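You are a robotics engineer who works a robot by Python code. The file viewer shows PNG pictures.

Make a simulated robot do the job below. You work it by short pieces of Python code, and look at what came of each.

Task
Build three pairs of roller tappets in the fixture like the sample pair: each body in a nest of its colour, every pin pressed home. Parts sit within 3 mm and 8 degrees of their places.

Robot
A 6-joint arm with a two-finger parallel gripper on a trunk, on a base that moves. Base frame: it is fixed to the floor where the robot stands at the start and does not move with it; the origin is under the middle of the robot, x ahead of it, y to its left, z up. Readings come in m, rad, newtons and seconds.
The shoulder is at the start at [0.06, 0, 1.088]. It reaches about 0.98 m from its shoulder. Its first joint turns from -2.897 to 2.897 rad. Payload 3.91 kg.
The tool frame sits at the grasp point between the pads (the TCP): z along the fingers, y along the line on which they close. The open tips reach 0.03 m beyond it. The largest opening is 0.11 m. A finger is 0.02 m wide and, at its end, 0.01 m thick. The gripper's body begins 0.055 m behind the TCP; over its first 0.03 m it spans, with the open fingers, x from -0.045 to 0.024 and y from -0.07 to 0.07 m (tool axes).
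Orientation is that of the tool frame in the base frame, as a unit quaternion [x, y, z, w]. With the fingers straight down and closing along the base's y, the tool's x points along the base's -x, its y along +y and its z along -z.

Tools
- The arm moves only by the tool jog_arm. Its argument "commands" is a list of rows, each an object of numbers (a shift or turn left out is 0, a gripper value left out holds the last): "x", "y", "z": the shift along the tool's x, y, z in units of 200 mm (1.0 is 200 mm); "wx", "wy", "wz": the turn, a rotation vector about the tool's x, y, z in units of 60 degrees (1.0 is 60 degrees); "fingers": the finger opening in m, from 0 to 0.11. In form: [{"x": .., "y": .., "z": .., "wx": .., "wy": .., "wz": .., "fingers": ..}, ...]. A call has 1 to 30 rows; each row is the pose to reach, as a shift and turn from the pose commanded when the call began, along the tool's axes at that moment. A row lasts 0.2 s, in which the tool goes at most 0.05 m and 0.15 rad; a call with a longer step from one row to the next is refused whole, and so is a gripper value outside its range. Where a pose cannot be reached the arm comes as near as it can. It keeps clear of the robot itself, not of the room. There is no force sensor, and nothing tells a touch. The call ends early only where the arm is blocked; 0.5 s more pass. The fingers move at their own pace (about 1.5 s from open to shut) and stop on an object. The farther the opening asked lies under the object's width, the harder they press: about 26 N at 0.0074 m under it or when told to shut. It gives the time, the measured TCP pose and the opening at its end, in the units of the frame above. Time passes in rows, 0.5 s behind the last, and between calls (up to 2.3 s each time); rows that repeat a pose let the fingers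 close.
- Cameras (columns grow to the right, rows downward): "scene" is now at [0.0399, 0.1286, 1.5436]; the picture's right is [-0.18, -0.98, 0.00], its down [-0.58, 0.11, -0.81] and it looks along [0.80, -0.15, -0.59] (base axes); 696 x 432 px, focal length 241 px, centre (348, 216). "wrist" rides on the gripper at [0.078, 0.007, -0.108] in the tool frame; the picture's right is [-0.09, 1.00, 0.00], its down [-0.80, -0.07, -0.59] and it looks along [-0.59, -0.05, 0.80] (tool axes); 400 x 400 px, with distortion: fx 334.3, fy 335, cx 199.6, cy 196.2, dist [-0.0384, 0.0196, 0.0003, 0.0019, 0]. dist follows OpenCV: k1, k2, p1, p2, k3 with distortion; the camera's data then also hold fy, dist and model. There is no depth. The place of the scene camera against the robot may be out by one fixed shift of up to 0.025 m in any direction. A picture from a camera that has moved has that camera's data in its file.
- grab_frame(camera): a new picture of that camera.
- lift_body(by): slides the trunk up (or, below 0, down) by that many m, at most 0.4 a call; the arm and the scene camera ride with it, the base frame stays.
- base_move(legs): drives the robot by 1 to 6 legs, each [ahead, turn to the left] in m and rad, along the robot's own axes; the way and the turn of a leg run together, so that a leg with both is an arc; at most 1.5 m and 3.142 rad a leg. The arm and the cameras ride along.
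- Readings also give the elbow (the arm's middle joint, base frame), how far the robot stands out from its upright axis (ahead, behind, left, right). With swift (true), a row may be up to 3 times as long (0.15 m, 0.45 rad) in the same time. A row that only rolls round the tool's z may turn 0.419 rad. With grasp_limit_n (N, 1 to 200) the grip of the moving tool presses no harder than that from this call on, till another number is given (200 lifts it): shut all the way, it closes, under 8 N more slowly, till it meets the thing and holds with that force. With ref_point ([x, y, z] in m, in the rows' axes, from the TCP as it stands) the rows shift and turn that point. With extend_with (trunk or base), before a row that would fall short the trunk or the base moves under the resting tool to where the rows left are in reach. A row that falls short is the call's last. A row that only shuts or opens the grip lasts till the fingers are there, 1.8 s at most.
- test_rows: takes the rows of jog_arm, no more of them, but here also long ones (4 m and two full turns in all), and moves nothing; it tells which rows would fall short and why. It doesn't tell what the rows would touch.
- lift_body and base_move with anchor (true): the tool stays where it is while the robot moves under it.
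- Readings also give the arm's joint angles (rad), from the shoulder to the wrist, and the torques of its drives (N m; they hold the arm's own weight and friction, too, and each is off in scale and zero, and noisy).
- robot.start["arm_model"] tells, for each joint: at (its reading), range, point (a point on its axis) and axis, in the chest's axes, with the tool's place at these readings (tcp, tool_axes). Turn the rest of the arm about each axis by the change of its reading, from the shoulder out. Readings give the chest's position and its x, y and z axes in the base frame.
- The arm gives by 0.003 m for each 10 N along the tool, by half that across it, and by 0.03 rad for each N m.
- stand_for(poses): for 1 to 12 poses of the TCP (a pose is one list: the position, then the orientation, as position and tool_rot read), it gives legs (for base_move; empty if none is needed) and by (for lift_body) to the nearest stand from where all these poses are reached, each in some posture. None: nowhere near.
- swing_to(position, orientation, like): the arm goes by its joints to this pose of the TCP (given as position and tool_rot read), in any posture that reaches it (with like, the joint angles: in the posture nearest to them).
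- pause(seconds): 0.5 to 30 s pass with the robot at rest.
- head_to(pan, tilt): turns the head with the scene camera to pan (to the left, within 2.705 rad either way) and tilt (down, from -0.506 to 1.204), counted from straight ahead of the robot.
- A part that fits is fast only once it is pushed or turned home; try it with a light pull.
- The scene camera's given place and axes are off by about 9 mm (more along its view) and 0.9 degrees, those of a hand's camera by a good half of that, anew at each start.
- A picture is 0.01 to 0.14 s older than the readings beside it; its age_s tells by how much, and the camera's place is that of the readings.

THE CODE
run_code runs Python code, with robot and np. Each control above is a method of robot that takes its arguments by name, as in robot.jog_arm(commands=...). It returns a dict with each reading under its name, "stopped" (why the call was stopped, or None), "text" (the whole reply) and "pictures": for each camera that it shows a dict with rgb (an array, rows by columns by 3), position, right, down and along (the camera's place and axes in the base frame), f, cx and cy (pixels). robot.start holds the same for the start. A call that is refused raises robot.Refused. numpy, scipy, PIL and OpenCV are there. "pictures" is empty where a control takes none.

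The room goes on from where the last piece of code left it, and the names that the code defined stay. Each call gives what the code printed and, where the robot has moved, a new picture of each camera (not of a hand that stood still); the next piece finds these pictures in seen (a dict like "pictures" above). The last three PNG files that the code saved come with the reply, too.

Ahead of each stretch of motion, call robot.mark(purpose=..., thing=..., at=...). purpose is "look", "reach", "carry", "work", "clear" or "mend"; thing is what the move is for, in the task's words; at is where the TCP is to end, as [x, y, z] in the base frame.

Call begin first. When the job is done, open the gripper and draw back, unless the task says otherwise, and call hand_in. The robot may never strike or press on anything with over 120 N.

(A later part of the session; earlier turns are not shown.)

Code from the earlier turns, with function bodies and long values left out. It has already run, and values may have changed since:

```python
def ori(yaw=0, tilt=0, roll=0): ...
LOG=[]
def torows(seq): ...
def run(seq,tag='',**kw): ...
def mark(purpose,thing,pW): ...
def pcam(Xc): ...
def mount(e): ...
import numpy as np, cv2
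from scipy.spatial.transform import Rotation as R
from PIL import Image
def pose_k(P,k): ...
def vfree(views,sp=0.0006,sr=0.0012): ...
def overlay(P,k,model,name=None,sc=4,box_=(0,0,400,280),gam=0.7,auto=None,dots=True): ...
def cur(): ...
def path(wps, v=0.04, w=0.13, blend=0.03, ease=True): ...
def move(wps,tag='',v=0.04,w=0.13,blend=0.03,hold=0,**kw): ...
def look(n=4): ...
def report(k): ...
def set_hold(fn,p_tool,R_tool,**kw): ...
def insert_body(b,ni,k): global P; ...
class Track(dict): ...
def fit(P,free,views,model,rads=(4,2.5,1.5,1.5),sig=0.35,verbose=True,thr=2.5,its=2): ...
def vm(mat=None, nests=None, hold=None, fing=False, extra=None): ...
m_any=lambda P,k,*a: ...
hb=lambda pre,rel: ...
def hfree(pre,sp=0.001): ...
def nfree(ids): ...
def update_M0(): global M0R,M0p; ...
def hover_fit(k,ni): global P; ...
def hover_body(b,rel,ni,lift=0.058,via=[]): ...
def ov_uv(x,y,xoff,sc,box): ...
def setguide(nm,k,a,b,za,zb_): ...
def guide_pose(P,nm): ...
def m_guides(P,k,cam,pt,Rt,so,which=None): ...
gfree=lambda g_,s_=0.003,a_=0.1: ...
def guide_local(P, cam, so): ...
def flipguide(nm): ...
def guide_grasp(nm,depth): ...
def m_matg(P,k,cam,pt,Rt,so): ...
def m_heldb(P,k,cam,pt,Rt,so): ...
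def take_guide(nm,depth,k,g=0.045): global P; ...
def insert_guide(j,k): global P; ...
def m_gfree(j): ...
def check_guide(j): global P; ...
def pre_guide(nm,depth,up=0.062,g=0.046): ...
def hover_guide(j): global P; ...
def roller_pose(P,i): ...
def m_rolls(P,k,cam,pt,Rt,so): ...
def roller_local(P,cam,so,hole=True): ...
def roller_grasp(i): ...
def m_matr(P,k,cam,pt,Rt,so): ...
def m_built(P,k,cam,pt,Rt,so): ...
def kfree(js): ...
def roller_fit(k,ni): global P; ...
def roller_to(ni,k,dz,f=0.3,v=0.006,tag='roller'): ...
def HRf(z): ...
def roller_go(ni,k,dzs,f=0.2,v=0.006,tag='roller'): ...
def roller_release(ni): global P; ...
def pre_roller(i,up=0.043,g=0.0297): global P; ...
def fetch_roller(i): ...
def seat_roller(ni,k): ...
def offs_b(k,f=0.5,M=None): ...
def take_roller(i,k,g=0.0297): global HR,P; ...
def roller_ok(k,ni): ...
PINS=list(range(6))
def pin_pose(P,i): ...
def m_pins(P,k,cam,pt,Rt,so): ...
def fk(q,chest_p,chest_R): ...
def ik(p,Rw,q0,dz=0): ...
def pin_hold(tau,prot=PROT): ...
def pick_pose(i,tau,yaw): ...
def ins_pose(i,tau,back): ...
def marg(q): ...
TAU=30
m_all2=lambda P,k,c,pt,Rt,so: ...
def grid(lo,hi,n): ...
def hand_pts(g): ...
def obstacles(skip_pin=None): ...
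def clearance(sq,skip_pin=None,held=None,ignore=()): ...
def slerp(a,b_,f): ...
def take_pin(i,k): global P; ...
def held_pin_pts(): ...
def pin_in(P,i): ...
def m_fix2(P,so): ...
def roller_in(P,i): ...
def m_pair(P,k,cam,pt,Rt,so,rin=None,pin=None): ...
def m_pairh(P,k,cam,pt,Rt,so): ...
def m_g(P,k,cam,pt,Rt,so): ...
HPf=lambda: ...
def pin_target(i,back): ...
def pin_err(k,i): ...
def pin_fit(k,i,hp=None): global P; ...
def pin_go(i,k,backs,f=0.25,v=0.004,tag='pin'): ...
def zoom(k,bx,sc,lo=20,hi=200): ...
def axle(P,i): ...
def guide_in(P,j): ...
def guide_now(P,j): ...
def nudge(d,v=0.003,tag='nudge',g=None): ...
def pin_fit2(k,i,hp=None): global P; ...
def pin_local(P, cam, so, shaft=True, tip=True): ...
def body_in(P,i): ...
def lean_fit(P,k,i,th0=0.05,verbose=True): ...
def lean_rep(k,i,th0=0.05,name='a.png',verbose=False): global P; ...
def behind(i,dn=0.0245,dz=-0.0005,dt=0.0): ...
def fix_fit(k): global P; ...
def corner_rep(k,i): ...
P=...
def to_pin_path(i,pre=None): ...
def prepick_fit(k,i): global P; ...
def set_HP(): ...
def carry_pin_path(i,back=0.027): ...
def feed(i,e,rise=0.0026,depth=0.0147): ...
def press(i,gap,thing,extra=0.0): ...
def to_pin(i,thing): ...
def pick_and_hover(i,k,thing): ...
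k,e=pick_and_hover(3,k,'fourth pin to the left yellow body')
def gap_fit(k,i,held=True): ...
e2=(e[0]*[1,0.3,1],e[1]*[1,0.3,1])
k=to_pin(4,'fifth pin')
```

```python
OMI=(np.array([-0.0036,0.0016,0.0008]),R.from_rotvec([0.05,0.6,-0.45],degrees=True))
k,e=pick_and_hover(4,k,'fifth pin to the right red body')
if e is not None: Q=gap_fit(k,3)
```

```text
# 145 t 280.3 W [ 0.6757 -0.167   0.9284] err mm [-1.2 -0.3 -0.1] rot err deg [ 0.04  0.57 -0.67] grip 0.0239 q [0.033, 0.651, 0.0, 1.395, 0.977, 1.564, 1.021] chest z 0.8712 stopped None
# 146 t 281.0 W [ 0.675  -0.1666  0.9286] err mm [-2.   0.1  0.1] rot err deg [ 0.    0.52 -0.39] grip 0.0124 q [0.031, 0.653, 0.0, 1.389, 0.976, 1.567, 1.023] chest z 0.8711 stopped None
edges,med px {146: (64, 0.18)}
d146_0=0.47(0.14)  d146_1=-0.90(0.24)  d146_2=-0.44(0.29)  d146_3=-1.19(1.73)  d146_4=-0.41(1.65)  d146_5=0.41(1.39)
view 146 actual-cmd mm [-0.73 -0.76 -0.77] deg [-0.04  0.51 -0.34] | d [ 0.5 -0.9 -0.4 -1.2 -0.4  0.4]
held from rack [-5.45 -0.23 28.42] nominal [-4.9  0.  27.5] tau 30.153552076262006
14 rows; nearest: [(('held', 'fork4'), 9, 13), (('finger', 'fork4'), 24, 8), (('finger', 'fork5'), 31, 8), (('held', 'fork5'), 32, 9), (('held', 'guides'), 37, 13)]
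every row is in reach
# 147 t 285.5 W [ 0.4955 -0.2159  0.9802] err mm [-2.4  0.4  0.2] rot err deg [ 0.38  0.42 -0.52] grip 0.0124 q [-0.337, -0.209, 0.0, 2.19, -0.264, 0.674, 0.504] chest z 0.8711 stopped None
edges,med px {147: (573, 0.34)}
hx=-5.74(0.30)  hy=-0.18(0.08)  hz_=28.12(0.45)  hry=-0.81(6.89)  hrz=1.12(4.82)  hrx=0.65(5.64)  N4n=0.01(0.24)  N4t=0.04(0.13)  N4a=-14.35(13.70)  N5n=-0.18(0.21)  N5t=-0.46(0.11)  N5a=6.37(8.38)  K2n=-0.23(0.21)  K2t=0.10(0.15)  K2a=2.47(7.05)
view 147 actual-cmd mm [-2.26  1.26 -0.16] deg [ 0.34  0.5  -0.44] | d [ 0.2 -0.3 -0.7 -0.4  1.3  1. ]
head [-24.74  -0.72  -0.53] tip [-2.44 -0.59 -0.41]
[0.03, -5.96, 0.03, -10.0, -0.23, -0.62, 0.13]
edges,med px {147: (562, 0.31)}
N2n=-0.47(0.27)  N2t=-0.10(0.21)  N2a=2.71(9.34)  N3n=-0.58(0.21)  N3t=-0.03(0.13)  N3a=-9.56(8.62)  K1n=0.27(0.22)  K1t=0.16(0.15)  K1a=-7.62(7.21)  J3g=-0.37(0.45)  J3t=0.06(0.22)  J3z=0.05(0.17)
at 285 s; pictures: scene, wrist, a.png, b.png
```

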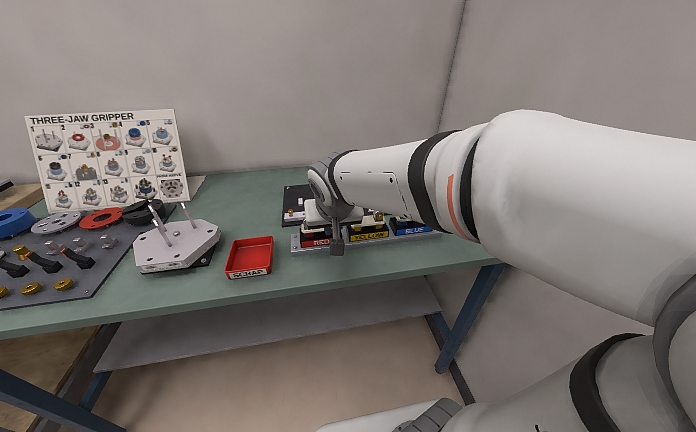

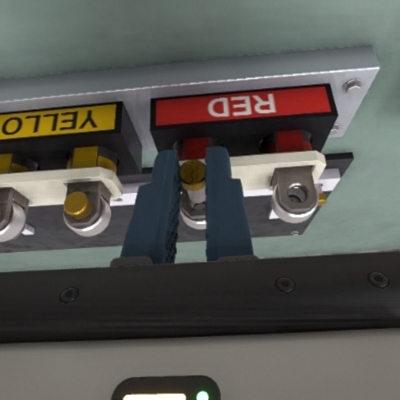

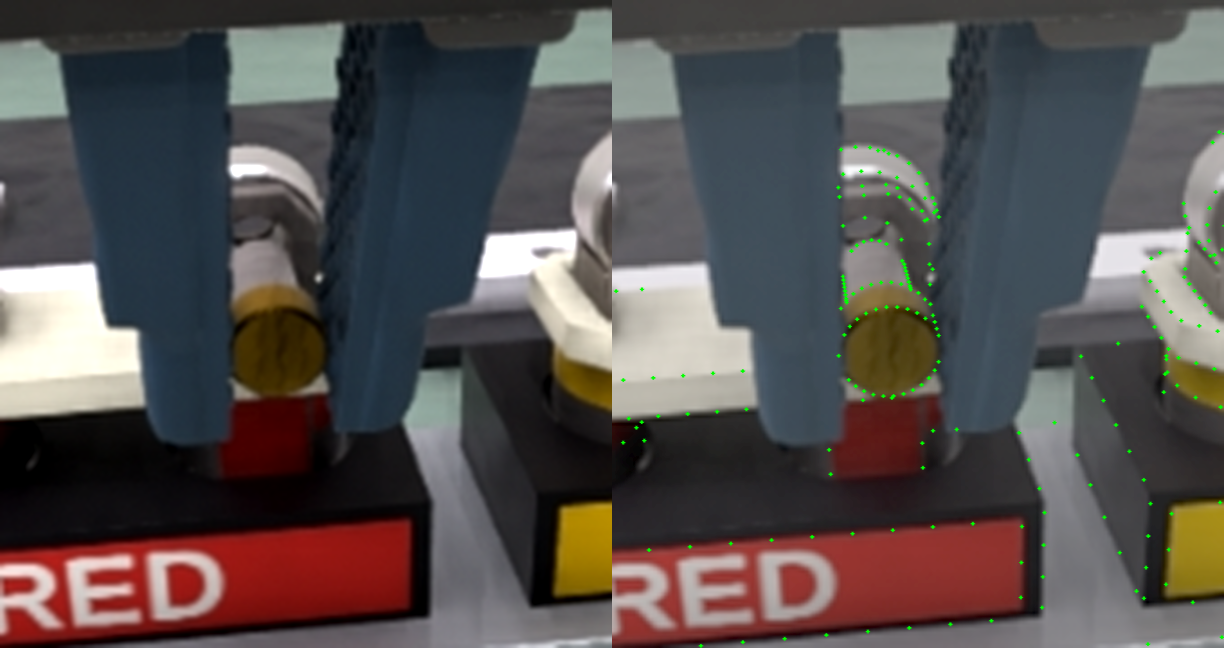

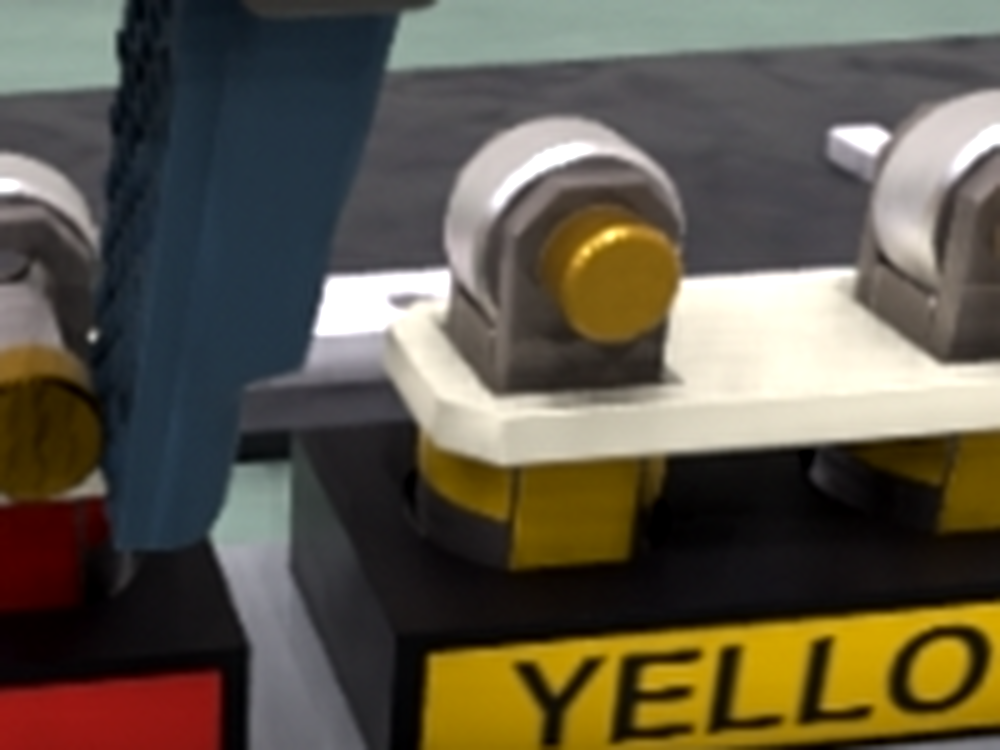

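```python
adj=np.array([0,0,0.0008]);k=feed(4,(e[0]+adj,e[1]+adj),rise=0.0023,depth=0.0152)
```

```text
# 148 t 287.3 W [ 0.5168 -0.2154  0.983 ] err mm [-2.7  0.4  0.9] rot err deg [ 0.41  0.78 -0.42] grip 0.0124 q [-0.314, -0.161, 0.0, 2.136, -0.243, 0.675, 0.469] chest z 0.8712 stopped None
view 148 actual-cmd mm [-3.77  1.09  0.48] deg [ 0.31  0.75 -0.47] | d [-1.   0.5 -0.1 -0.6  0.5  0.2]
148 tcp [ 515.7 -214.7  982.6] head rel. mouth in body axes [-8.   0.2 -0.4] tip [14.3 -0.  -1.5] lean deg [3.1 0.9] torques [1.17, -7.41, -0.37, -10.98, -0.32, -1.35, 0.13]
at 287 s; pictures: scene, wrist, a.png
```

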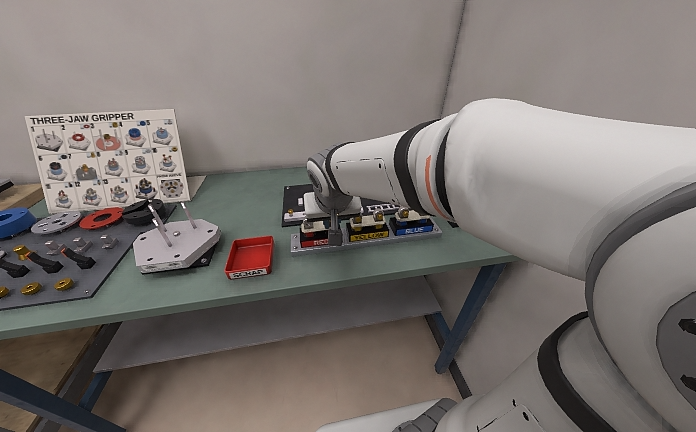

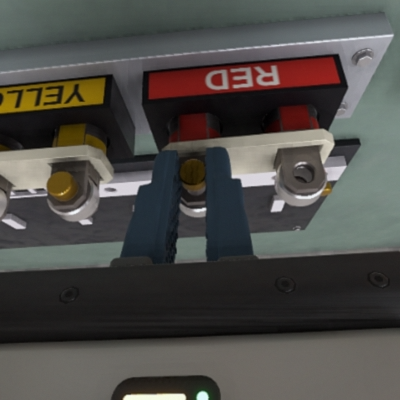

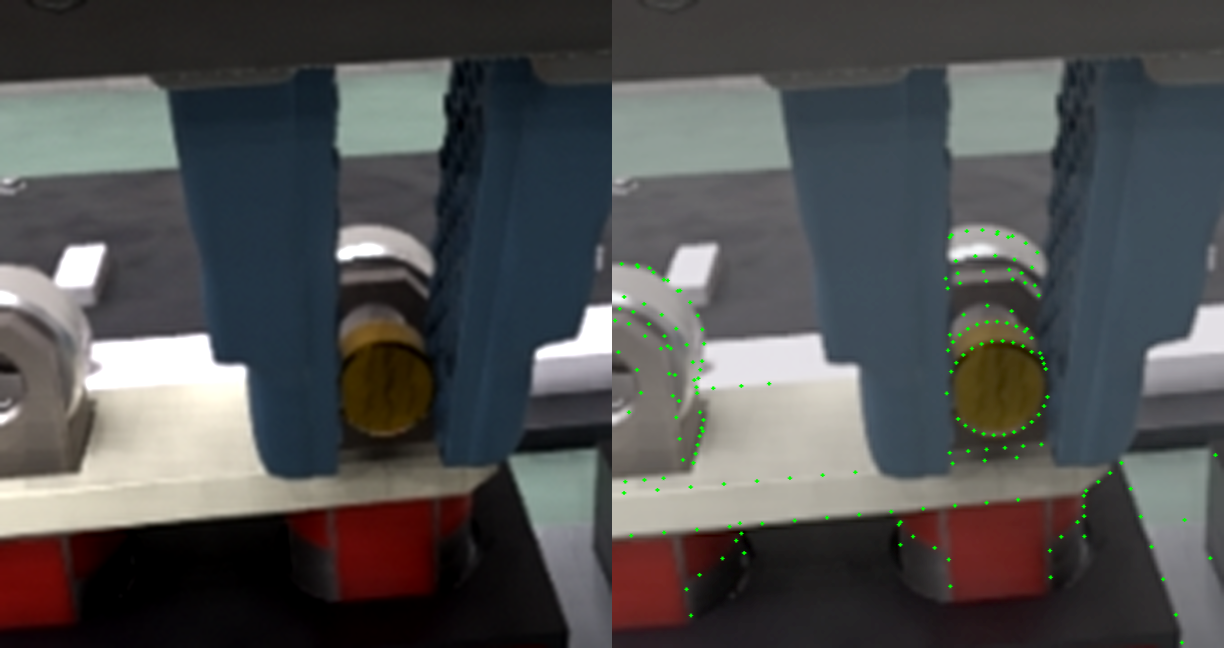

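```python
k=press(4,0.009,'press the pin of the right red body home')
Image.fromarray(np.hstack([zoom(k-1,(100,70,340,280),2.6,10,190),zoom(k,(100,70,340,280),2.6,10,190)])).save('a.png')
```

```text
# 149 t 289.5 W [ 0.496  -0.2144  0.9821] err mm [-2.9  1.1  0.3] rot err deg [ 0.16  0.33 -0.14] grip 0.0 q [-0.337, -0.204, 0.0, 2.173, -0.255, 0.703, 0.492] chest z 0.8711 stopped None
view 149 actual-cmd mm [-3.91  0.9   0.51] deg [ 0.15  0.24 -0.2 ] | d [-0.6  0.3  0.1 -0.1 -1.3 -0.7]
corner rel. upright mouth [-21.7   0.    1.5] torques [-0.03, -5.34, -0.4, -9.43, -0.18, -0.51, 0.1]
# 150 t 291.2 W [ 0.5126 -0.2146  0.9843] err mm [-13.8   0.7   2.9] rot err deg [ 0.28  1.64 -0.17] grip 0.0 q [-0.316, -0.147, 0.0, 2.112, -0.222, 0.726, 0.449] chest z 0.8706 stopped None
view 150 actual-cmd mm [-14.61   1.2    2.75] deg [ 0.12  1.64 -0.24] | d [-0.8  0.2 -0.3 -1.  -0.1 -0.6]
corner rel. upright mouth [-5.5  0.5  2.7] torques [3.85, -3.27, -0.11, -18.02, -1.95, -6.01, 0.05]
at 291 s; pictures: scene, wrist, a.png
```

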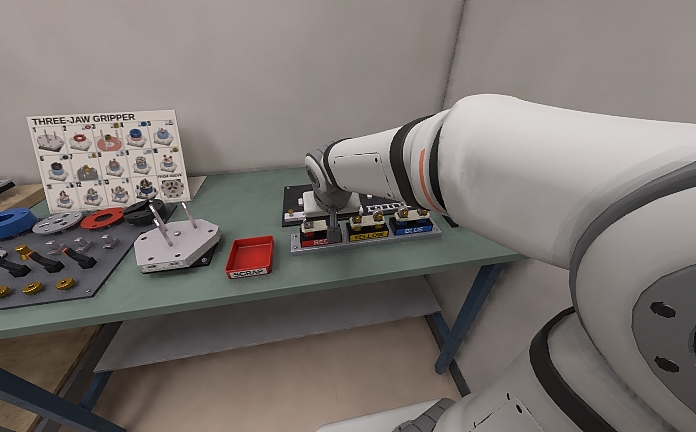

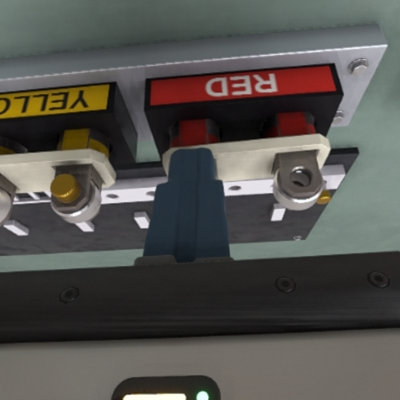

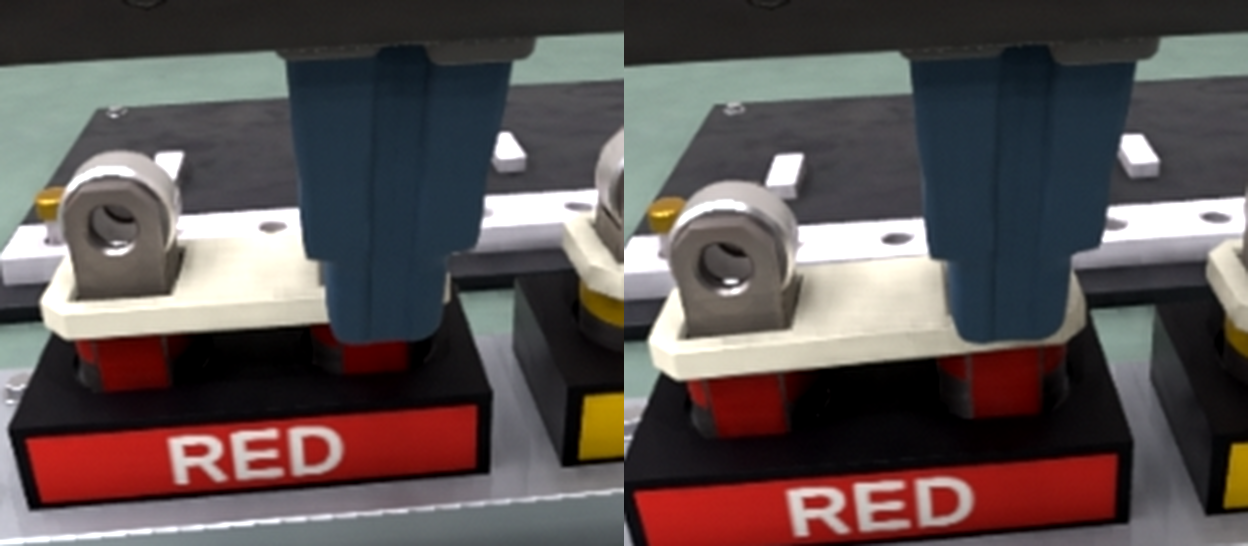

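```python
k=to_pin(5,'sixth pin')
```

```text
17 rows; nearest: [(('finger', 'fork4'), 22, 0), (('finger', 'fork5'), 26, 6), (('finger', 'prack'), 27, 16), (('finger', 'mat'), 38, 16), (('body', 'prack'), 40, 16)]
every row is in reach
# 151 t 295.7 W [ 0.676  -0.127   0.9496] err mm [-2.  -0.4 -0.1] rot err deg [ 0.16  0.34 -0.25] grip 0.027 q [-0.031, 0.639, 0.0, 1.354, 1.002, 1.548, 1.093] chest z 0.8714 stopped None
edges,med px {151: (56, 0.4)}
I5n=670.35(0.23)  I5t=-107.01(0.17)
view 151 actual-cmd mm [-0.76 -0.39 -1.42] deg [ 0.1   0.35 -0.18] | d [ 0.9 -0.8 -1.  -0.3 -0.3  0.3]
at 296 s; pictures: scene, wrist, a.png
```

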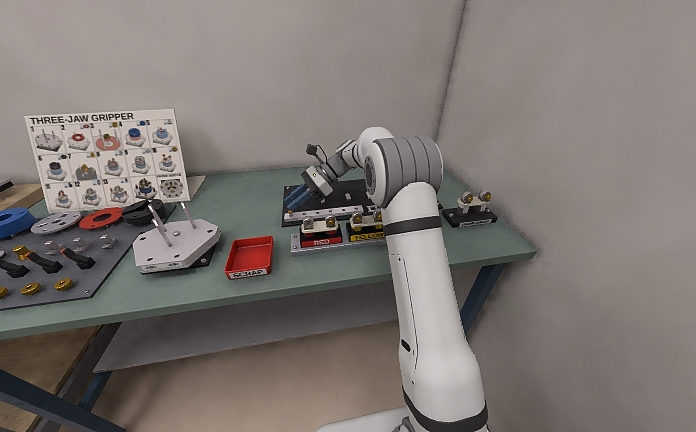

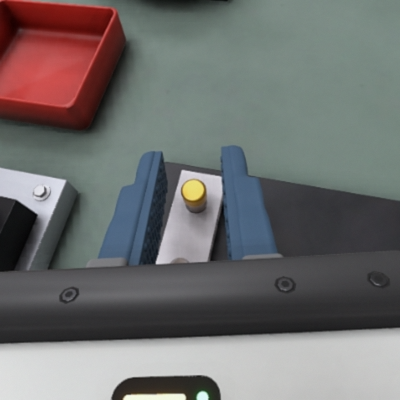

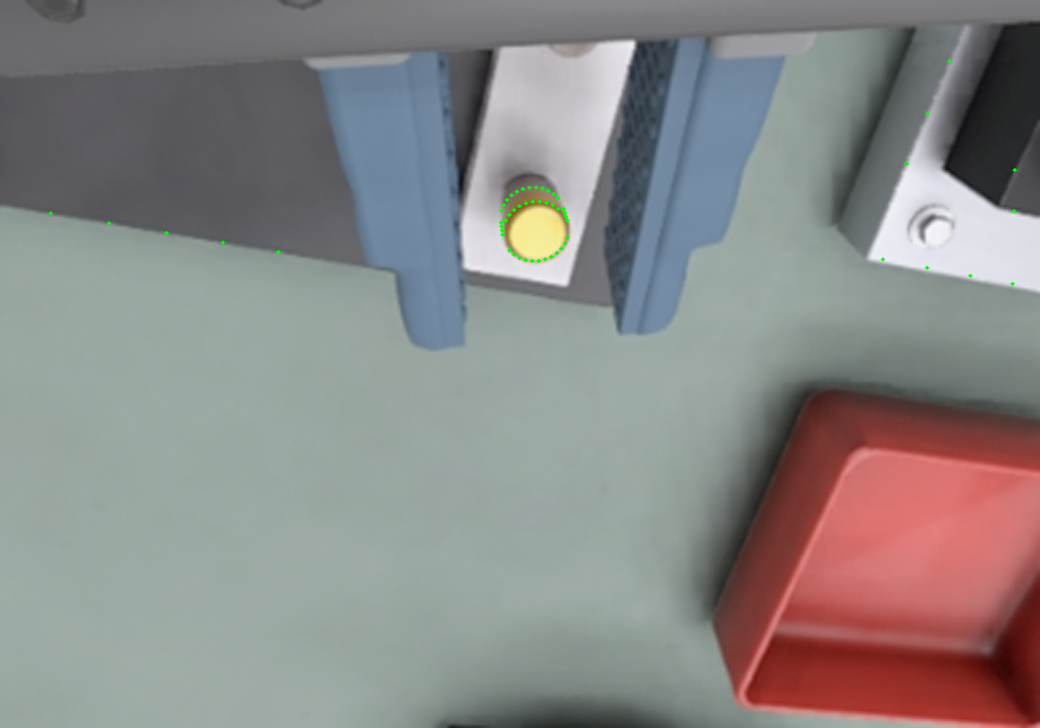

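```python
P['I5t']=-0.10645;P['I5n']=0.67035
P=fit(P,vfree([k],0.0008),[k],m_all2,rads=(2,1.3));report(k)
OMI=(np.array([-0.0028,0.0014,0.0004]),R.from_rotvec([0.2,0.55,-0.4],degrees=True))
k,e=pick_and_hover(5,k,'sixth pin to the left red body')
if e is not None: Q=gap_fit(k,4)
```

```text
edges,med px {151: (55, 0.26)}

view 151 actual-cmd mm [-0.2  -0.84 -0.71] deg [ 0.11  0.35 -0.19] | d [ 1.5 -1.3 -0.3 -0.2 -0.2  0.3]
# 152 t 296.9 W [ 0.6769 -0.126   0.9284] err mm [0.3 0.4 0.9] rot err deg [ 0.11  0.3  -0.18] grip 0.0239 q [-0.033, 0.654, 0.0, 1.388, 1.005, 1.52, 1.051] chest z 0.8714 stopped None
# 153 t 297.7 W [ 0.6763 -0.128   0.9274] err mm [-0.3 -1.5 -0.1] rot err deg [ 0.03  0.39 -0.35] grip 0.0124 q [-0.031, 0.651, 0.0, 1.395, 1.005, 1.515, 1.051] chest z 0.8714 stopped None
Traceback (most recent call last):
  File "code36", line 18, in fit
    Q=Track(P);pt,Rt,pc,Rc=pose_k(Q,k);(X,Tn),so=model(Q,k,pc,pt,Rt,True)
                                                 ~~~~~^^^^^^^^^^^^^^^^^^^
  File "code71", line 8, in <lambda>
    m_all2=lambda P,k,c,pt,Rt,so:comb([m_mat(P,so),m_built(P,k,c,pt,Rt,so),m_pins(P,k,c,pt,Rt,so)])
                                                                           ~~~~~~^^^^^^^^^^^^^^^^
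  File "code67", line 16, in m_pins
    e,S=comb([placed(pin_local,P,*pin_pose(P,i),cam,so,tip=False) for i in PINS])
        ~~~~^^^^^^^^^^^^^^^^^^^^^^^^^^^^^^^^^^^^^^^^^^^^^^^^^^^^^^^^^^^^^^^^^^^^^
  File "code19", line 44, in comb
    def comb(L): return cat([l[0] for l in L]),[q for l in L for q in l[1]]
                        ~~~^^^^^^^^^^^^^^^^^^^
ValueError: need at least one array to concatenate
at 298 s; pictures: scene, wrist
```

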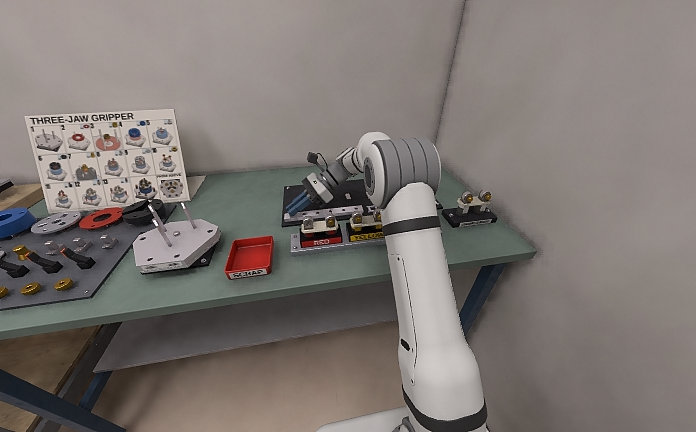

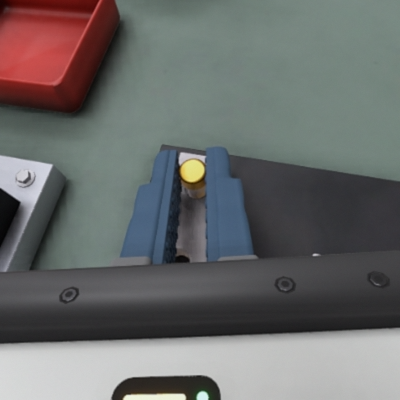

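```python
k=len(LOG)-1;i=5;PINS[:]=[5]
P=fit(P,vfree([k],0.0012,0.002),[k],m_all2,rads=(4,2,1.3),verbose=2);report(k)
pt,Rt,_,_=pose_k(P,k);hp=Rt.inv().apply(pin_pose(P,i)[0]-pt);h0,Rh0=pin_hold(TAU);dv=Rt.inv().apply([0,0,-1])
print('held from rack',np.round(hp*1000,2),'tau',np.degrees(np.arctan2(dv[2],-dv[0])))
set_hold(pin_local,[hp[0],0,hp[2]],Rh0);P['hry']=np.arctan2(dv[2],-dv[0])-np.radians(TAU);set_HP()
overlay(P,k,m_all2,'a.png',sc=3,box_=(0,60,330,280))
PINS[:]=[]
ims=[zoom(kk,(160,130,230,220),4,10,230) for kk in (124,131,139,146,153)];Image.fromarray(np.hstack(ims)).save('b.png')
```

```text
edges,med px {153: (50, 0.32)}
d153_0=0.31(0.15)  d153_1=-0.66(0.22)  d153_2=0.41(0.42)  d153_3=1.29(1.83)  d153_4=-0.93(1.77)  d153_5=1.21(1.42)
view 153 actual-cmd mm [-0.64 -1.75  0.13] deg [ 0.13  0.37 -0.25] | d [ 0.3 -0.7  0.4  1.3 -0.9  1.2]
held from rack [-5.17  0.21 28.87] tau 29.992706299923174
at 298 s; pictures: a.png, b.png
```

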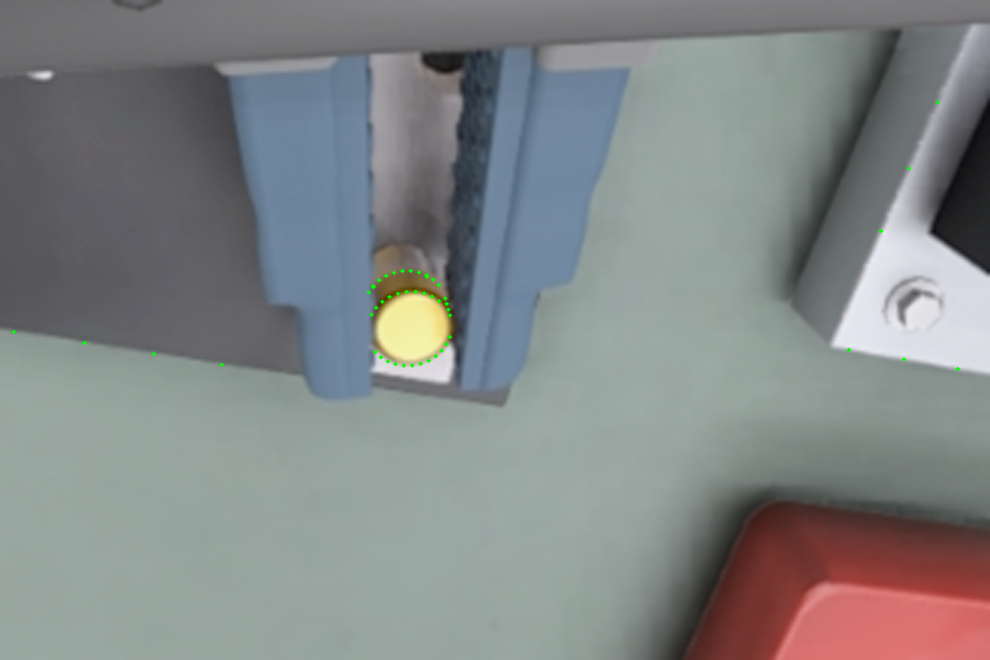

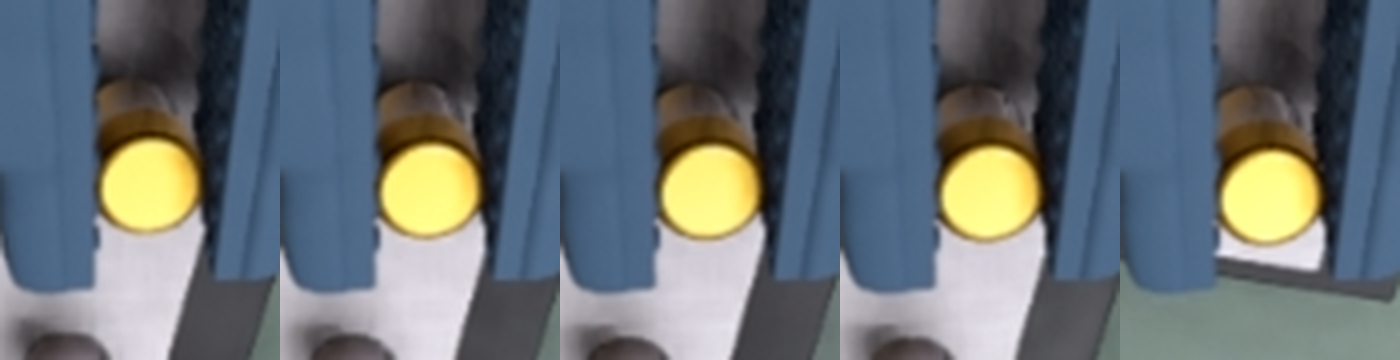

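```python
sq,pe=carry_pin_path(5)
c=clearance(sq[3:-3],held=held_pin_pts());t=robot.test_rows(commands=torows(sq[:30]))['text'];print(t)
assert c>0.006 and 'every row' in t
mark('carry','sixth pin to the left red body',pe+[0.023,0,0.002]);run(sq,'hover pin');k=look(8)
e=pin_fit(k,5);print(LOG[k]['joint torques'])
bx=(100,90,270,270)
Image.fromarray(np.hstack([zoom(k,bx,3.6,10,190),overlay(P,k,m_pairh,None,sc=3.6,box_=bx)])).save('a.png')
Image.fromarray(zoom(k,(0,110,200,260),5,10,190)).save('b.png')
Q=gap_fit(k,4)
```

```text
14 rows; nearest: [(('held', 'fork5'), 10, 13), (('finger', 'fork5'), 23, 8), (('finger', 'fork4'), 33, 13), (('held', 'guides'), 37, 13), (('held', 'fork4'), 38, 13)]
every row is in reach
# 154 t 302.2 W [ 0.4938 -0.1604  0.9826] err mm [-2.1  0.9  1.7] rot err deg [ 0.23  0.71 -0.51] grip 0.0124 q [-0.496, -0.159, 0.0, 2.136, -0.354, 0.724, 0.695] chest z 0.8714 stopped None
edges,med px {154: (394, 0.31)}
hx=-5.37(0.31)  hy=-0.16(0.08)  hz_=28.52(0.45)  hry=-3.35(7.21)  hrz=1.71(4.88)  hrx=0.98(5.65)  N5n=-0.39(0.27)  N5t=-0.29(0.15)  N5a=8.04(14.03)  N4n=-0.26(0.19)  N4t=-0.08(0.14)  N4a=-16.65(9.72)  K2n=-0.40(0.21)  K2t=0.51(0.17)  K2a=-1.98(6.95)
view 154 actual-cmd mm [-3.23  2.05  0.79] deg [ 0.19  0.68 -0.5 ] | d [-0.5  1.  -0.6 -0.3  0.7  0.1]
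head [-27.58  -0.22   0.75] tip [-5.28  0.    0.77]
[-0.4, -6.76, -0.43, -9.76, -0.16, -0.51, 0.08]
edges,med px {154: (389, 0.3)}
N4n=-0.51(0.25)  N4t=-0.01(0.15)  N4a=-20.37(13.32)  N5n=-0.30(0.27)  N5t=-0.27(0.15)  N5a=6.42(14.04)  K2n=-0.24(0.23)  K2t=0.47(0.17)  K2a=1.25(7.17)  J4g=-0.28(0.48)  J4t=-0.14(0.19)  J4z=0.15(0.18)
at 303 s; pictures: scene, wrist, a.png, b.png
```

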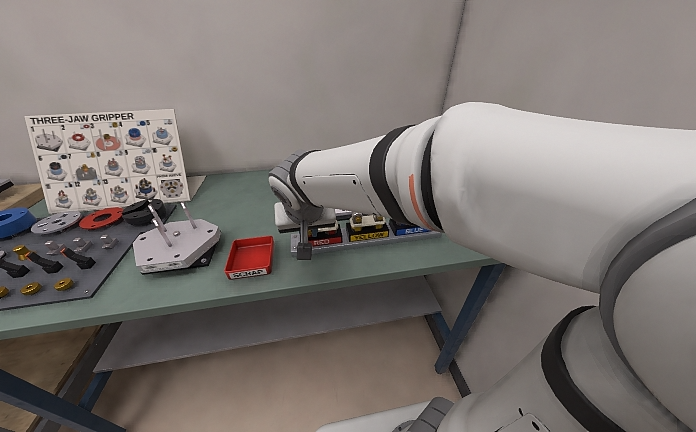

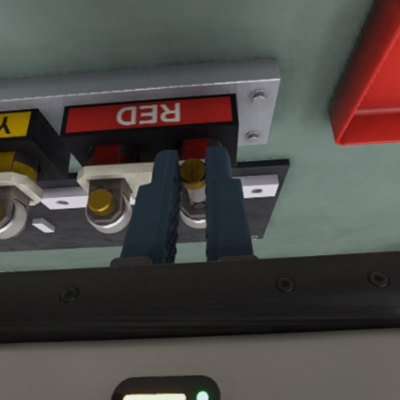

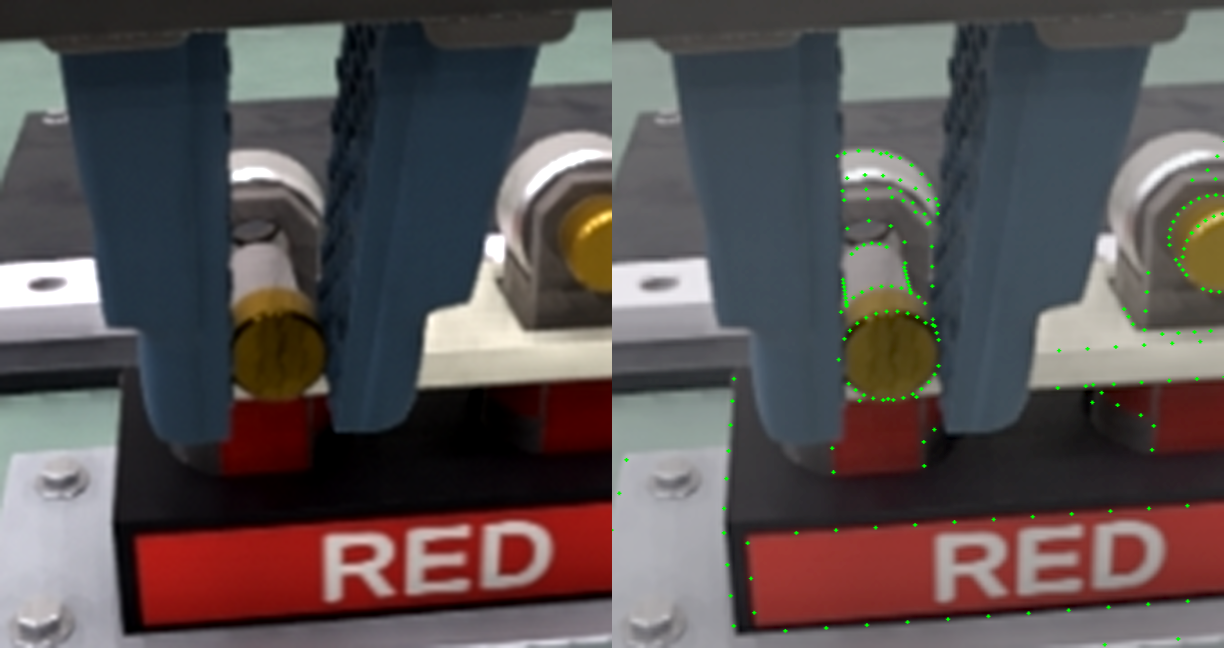

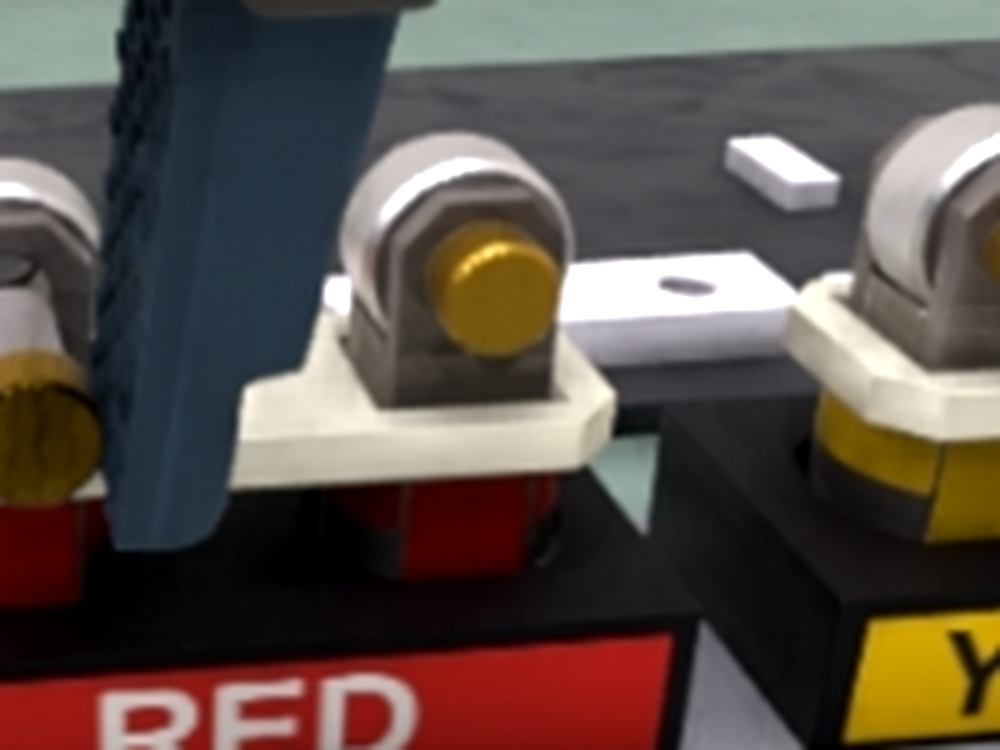

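```python
adj=np.array([0,-0.0003,0]);k=feed(5,(e[0]+adj,e[1]+adj),rise=0.0024)
```

```text
# 155 t 304.5 W [ 0.5157 -0.1598  0.9833] err mm [-4.2  0.9  0.6] rot err deg [ 0.12  0.73 -0.54] grip 0.0124 q [-0.464, -0.106, 0.0, 2.082, -0.34, 0.717, 0.656] chest z 0.8714 stopped None
view 155 actual-cmd mm [-3.26  1.45  0.61] deg [ 0.04  0.64 -0.62] | d [-0.1  0.2  0.1 -0.7  0.3 -0.1]
155 tcp [ 516.6 -159.3  983.3] head rel. mouth in body axes [-7.  -0.2 -0.1] tip [15.3 -0.5 -1.1] lean deg [ 3.  -0.6] torques [0.19, -8.58, -0.59, -11.17, -0.51, -1.54, 0.03]
at 306 s; pictures: scene, wrist, a.png
```

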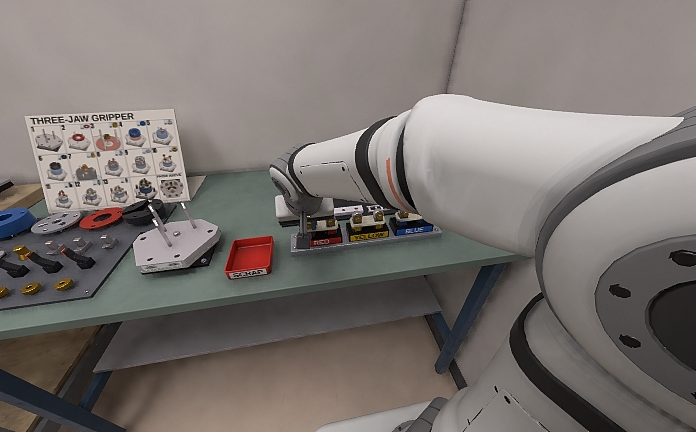

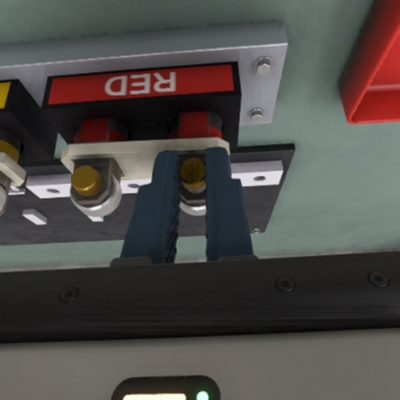

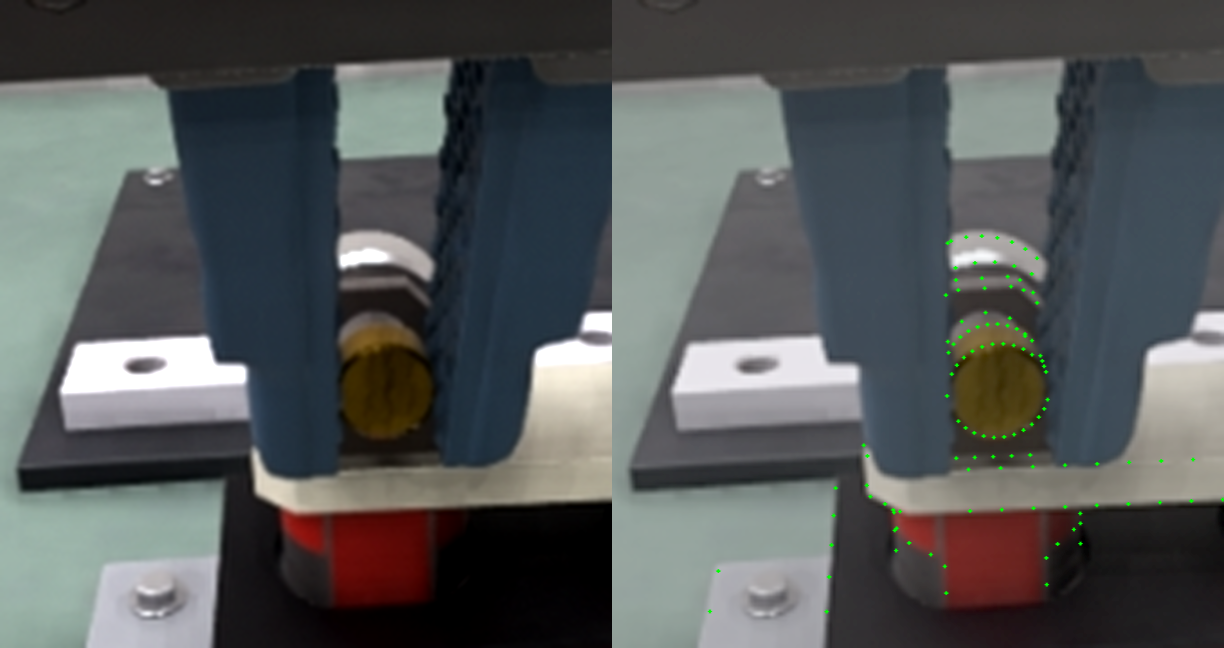

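```python
k=press(5,0.0085,'press the pin of the left red body home')
Image.fromarray(np.hstack([zoom(k-1,(60,70,300,280),2.6,10,190),zoom(k,(60,70,300,280),2.6,10,190)])).save('a.png')
```

```text
# 156 t 308.2 W [ 0.4974 -0.1566  0.9831] err mm [-2.1  2.6  1.3] rot err deg [ 0.14  0.36 -0.51] grip 0.0 q [-0.497, -0.143, 0.0, 2.115, -0.351, 0.745, 0.71] chest z 0.8713 stopped None
view 156 actual-cmd mm [-3.21  2.07  1.07] deg [ 0.2   0.35 -0.48] | d [-0.7  0.3 -0.3 -0.4  0.1 -0.8]
corner rel. upright mouth [-20.5   1.1   2. ] torques [0.02, -7.25, -0.35, -9.43, -0.24, -0.45, 0.11]
# 157 t 310.0 W [ 0.5123 -0.1586  0.9835] err mm [-14.1   0.5   2.1] rot err deg [-0.16  1.97 -0.54] grip 0.0 q [-0.469, -0.087, 0.0, 2.056, -0.316, 0.768, 0.658] chest z 0.8707 stopped None
view 157 actual-cmd mm [-14.34   1.84   2.27] deg [-0.2   1.93 -0.56] | d [-0.4  0.9 -0.3 -0.6 -0.2  0.4]
corner rel. upright mouth [-5.3  0.9  2.2] torques [4.14, -4.39, -0.4, -17.58, -2.75, -5.48, 0.17]
at 311 s; pictures: scene, wrist, a.png
```

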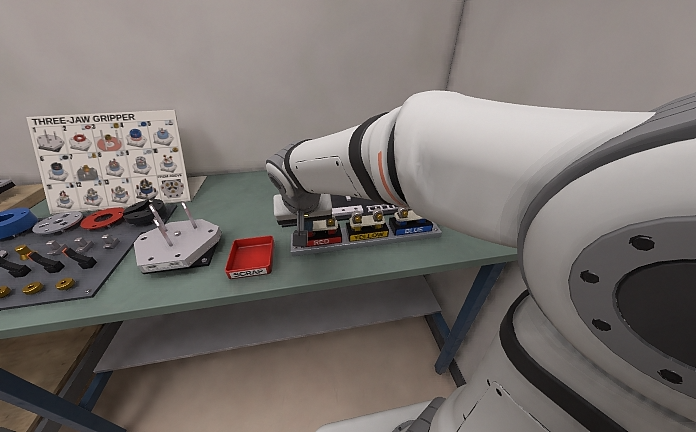

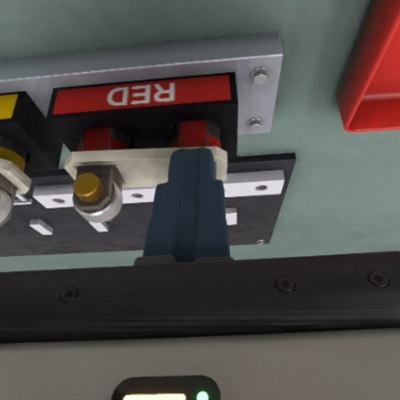

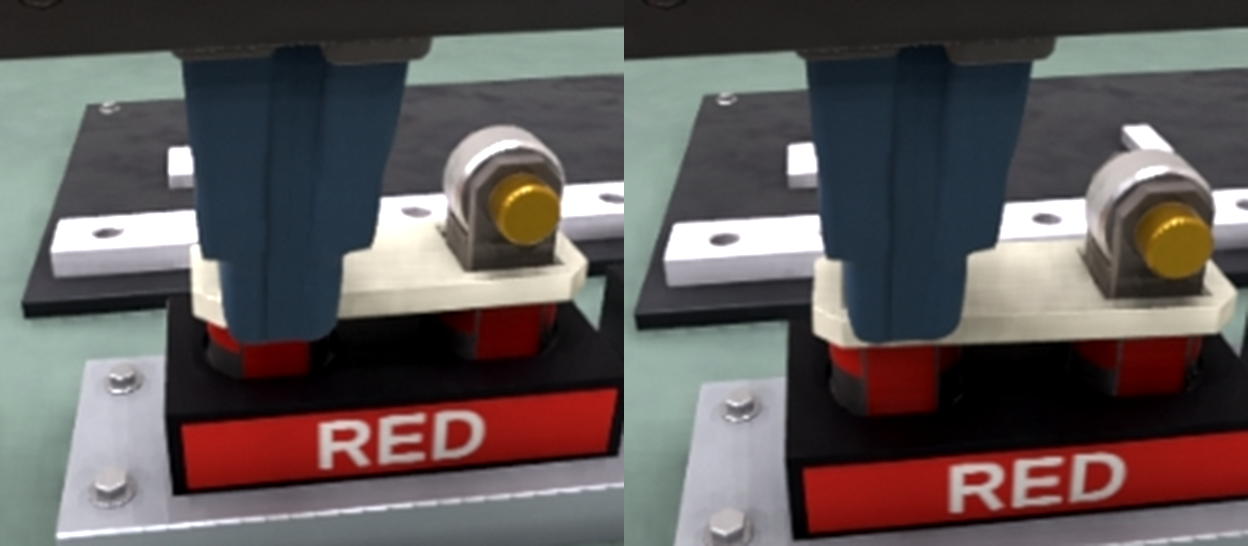

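```python
p0,R0_=cur();pe=p0+[-0.03,0,0.012];mark('clear','pin of the left red body',pe)
move([(p0+[-0.018,0,0.001],R0_,0.0,0.012),(pe,R0_,0.04,0.012)],'off pin',blend=0);k=look(8)
fix_fit(k);Q=gap_fit(k,5,held=False)
bx=(60,90,290,270)
Image.fromarray(np.vstack([zoom(k,bx,3.4,10,190),overlay(Q,k,m_pair,None,sc=3.4,box_=bx)])).save('a.png')
```

```text
# 158 t 312.1 W [ 0.4944 -0.158   0.9955] err mm [-2.   1.   2.1] rot err deg [ 0.05  0.61 -0.42] grip 0.04 q [-0.504, -0.155, 0.0, 2.091, -0.346, 0.787, 0.702] chest z 0.8703 stopped None
view 158 actual-cmd mm [-3.23  2.25  2.09] deg [-0.04  0.53 -0.47] | d [-0.7  1.1 -0.3 -0.5 -0.9  0. ]
edges,med px {158: (426, 0.33)}
N4n=-0.55(0.20)  N4t=0.05(0.16)  N4a=2.04(11.62)  N5n=-0.60(0.21)  N5t=0.08(0.11)  N5a=20.12(8.60)  K2n=-0.15(0.16)  K2t=0.24(0.13)  K2a=-5.10(5.49)  J5g=0.01(0.43)  J5t=0.21(0.14)  J5z=0.06(0.20)
at 313 s; pictures: scene, wrist, a.png
```

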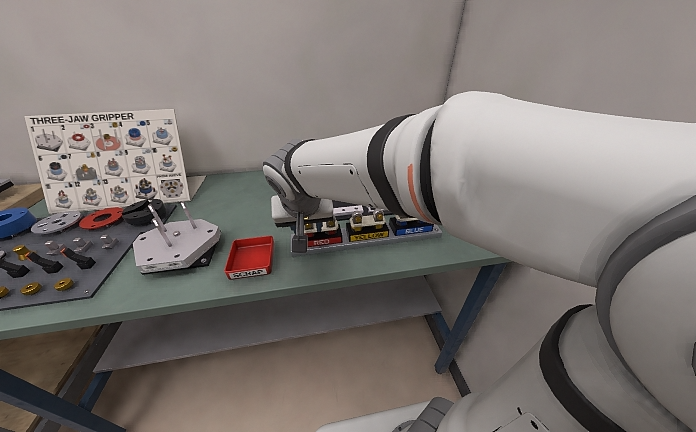

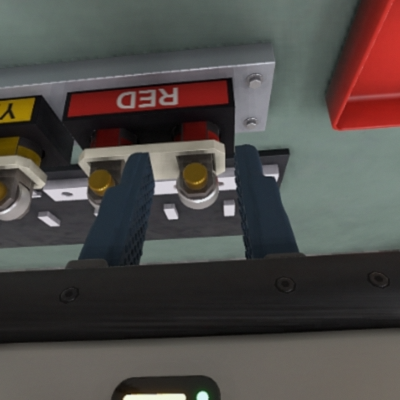

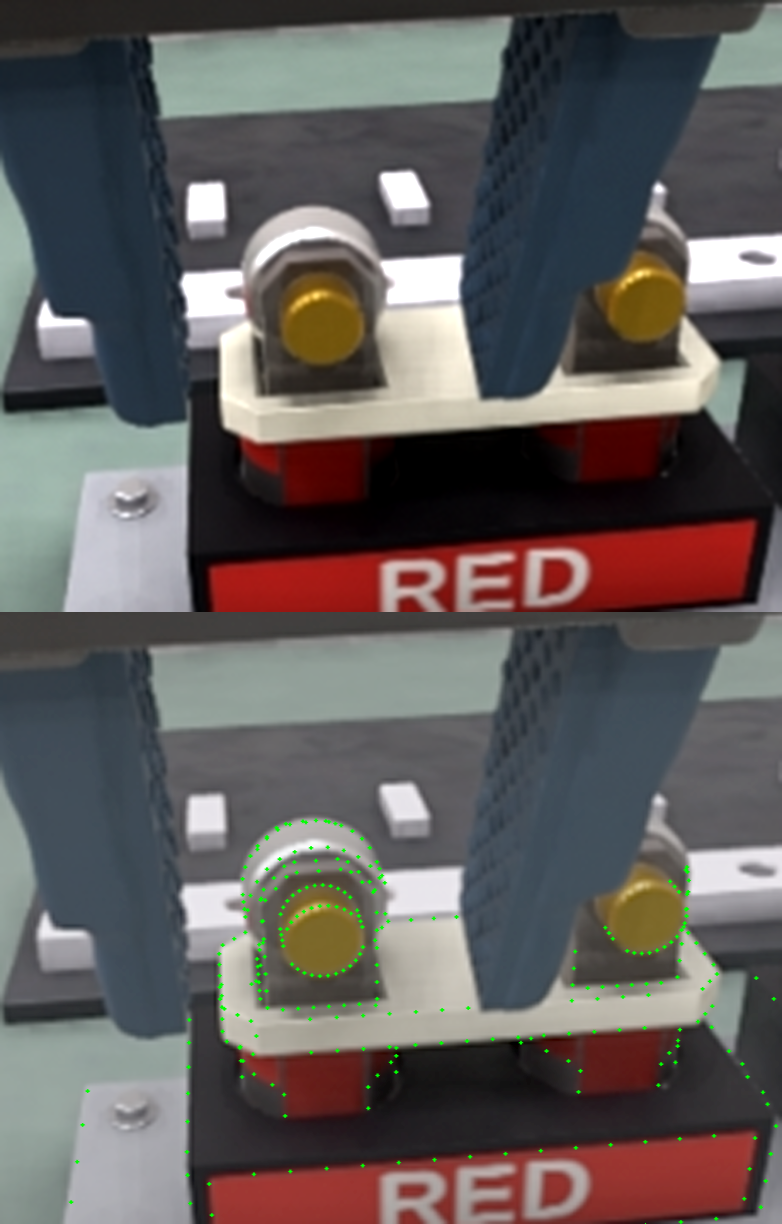

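```python
mp,mR=mount(np.array([P['e%d'%i] for i in range(6)]))
for pt in ([0.52,-0.30,1.17],[0.52,-0.31,1.17],[0.51,-0.305,1.16]):
    Rt=ori(0,0);pc=np.array(pt)+Rt.apply(mp);Rc=Rt*mR
    X=np.array([axle(P,i)[0]+[-0.018,d,0] for i,d in((0,-0.015),(5,0.015))]);print(pt,np.round(pcam(Rc.inv().apply(X-pc))))
p0,R0_=cur();pe=np.array([0.515,-0.303,1.165])
sq=path([(p0+[-0.006,-0.005,0.05],slerp(R0_,ori(0,0),0.1),0.06),(pe,ori(0,0),0.08)],blend=0.03)
clearance(sq);print(robot.test_rows(commands=torows(sq))['text'])
```

```text
[0.52, -0.3, 1.17] [[ 18.  96.]
 [365.  67.]]
[0.52, -0.31, 1.17] [[ 28.  95.]
 [375.  66.]]
[0.51, -0.305, 1.16] [[ 23. 109.]
 [372.  80.]]
7 rows; nearest: [(('finger', 'fork4'), 24, 0), (('finger', 'fork5'), 28, 0), (('finger', 'guides'), 50, 0), (('finger', 'fix'), 65, 0), (('finger', 'fork3'), 73, 0)]
every row is in reach
at 313 s; pictures: scene, wrist
```

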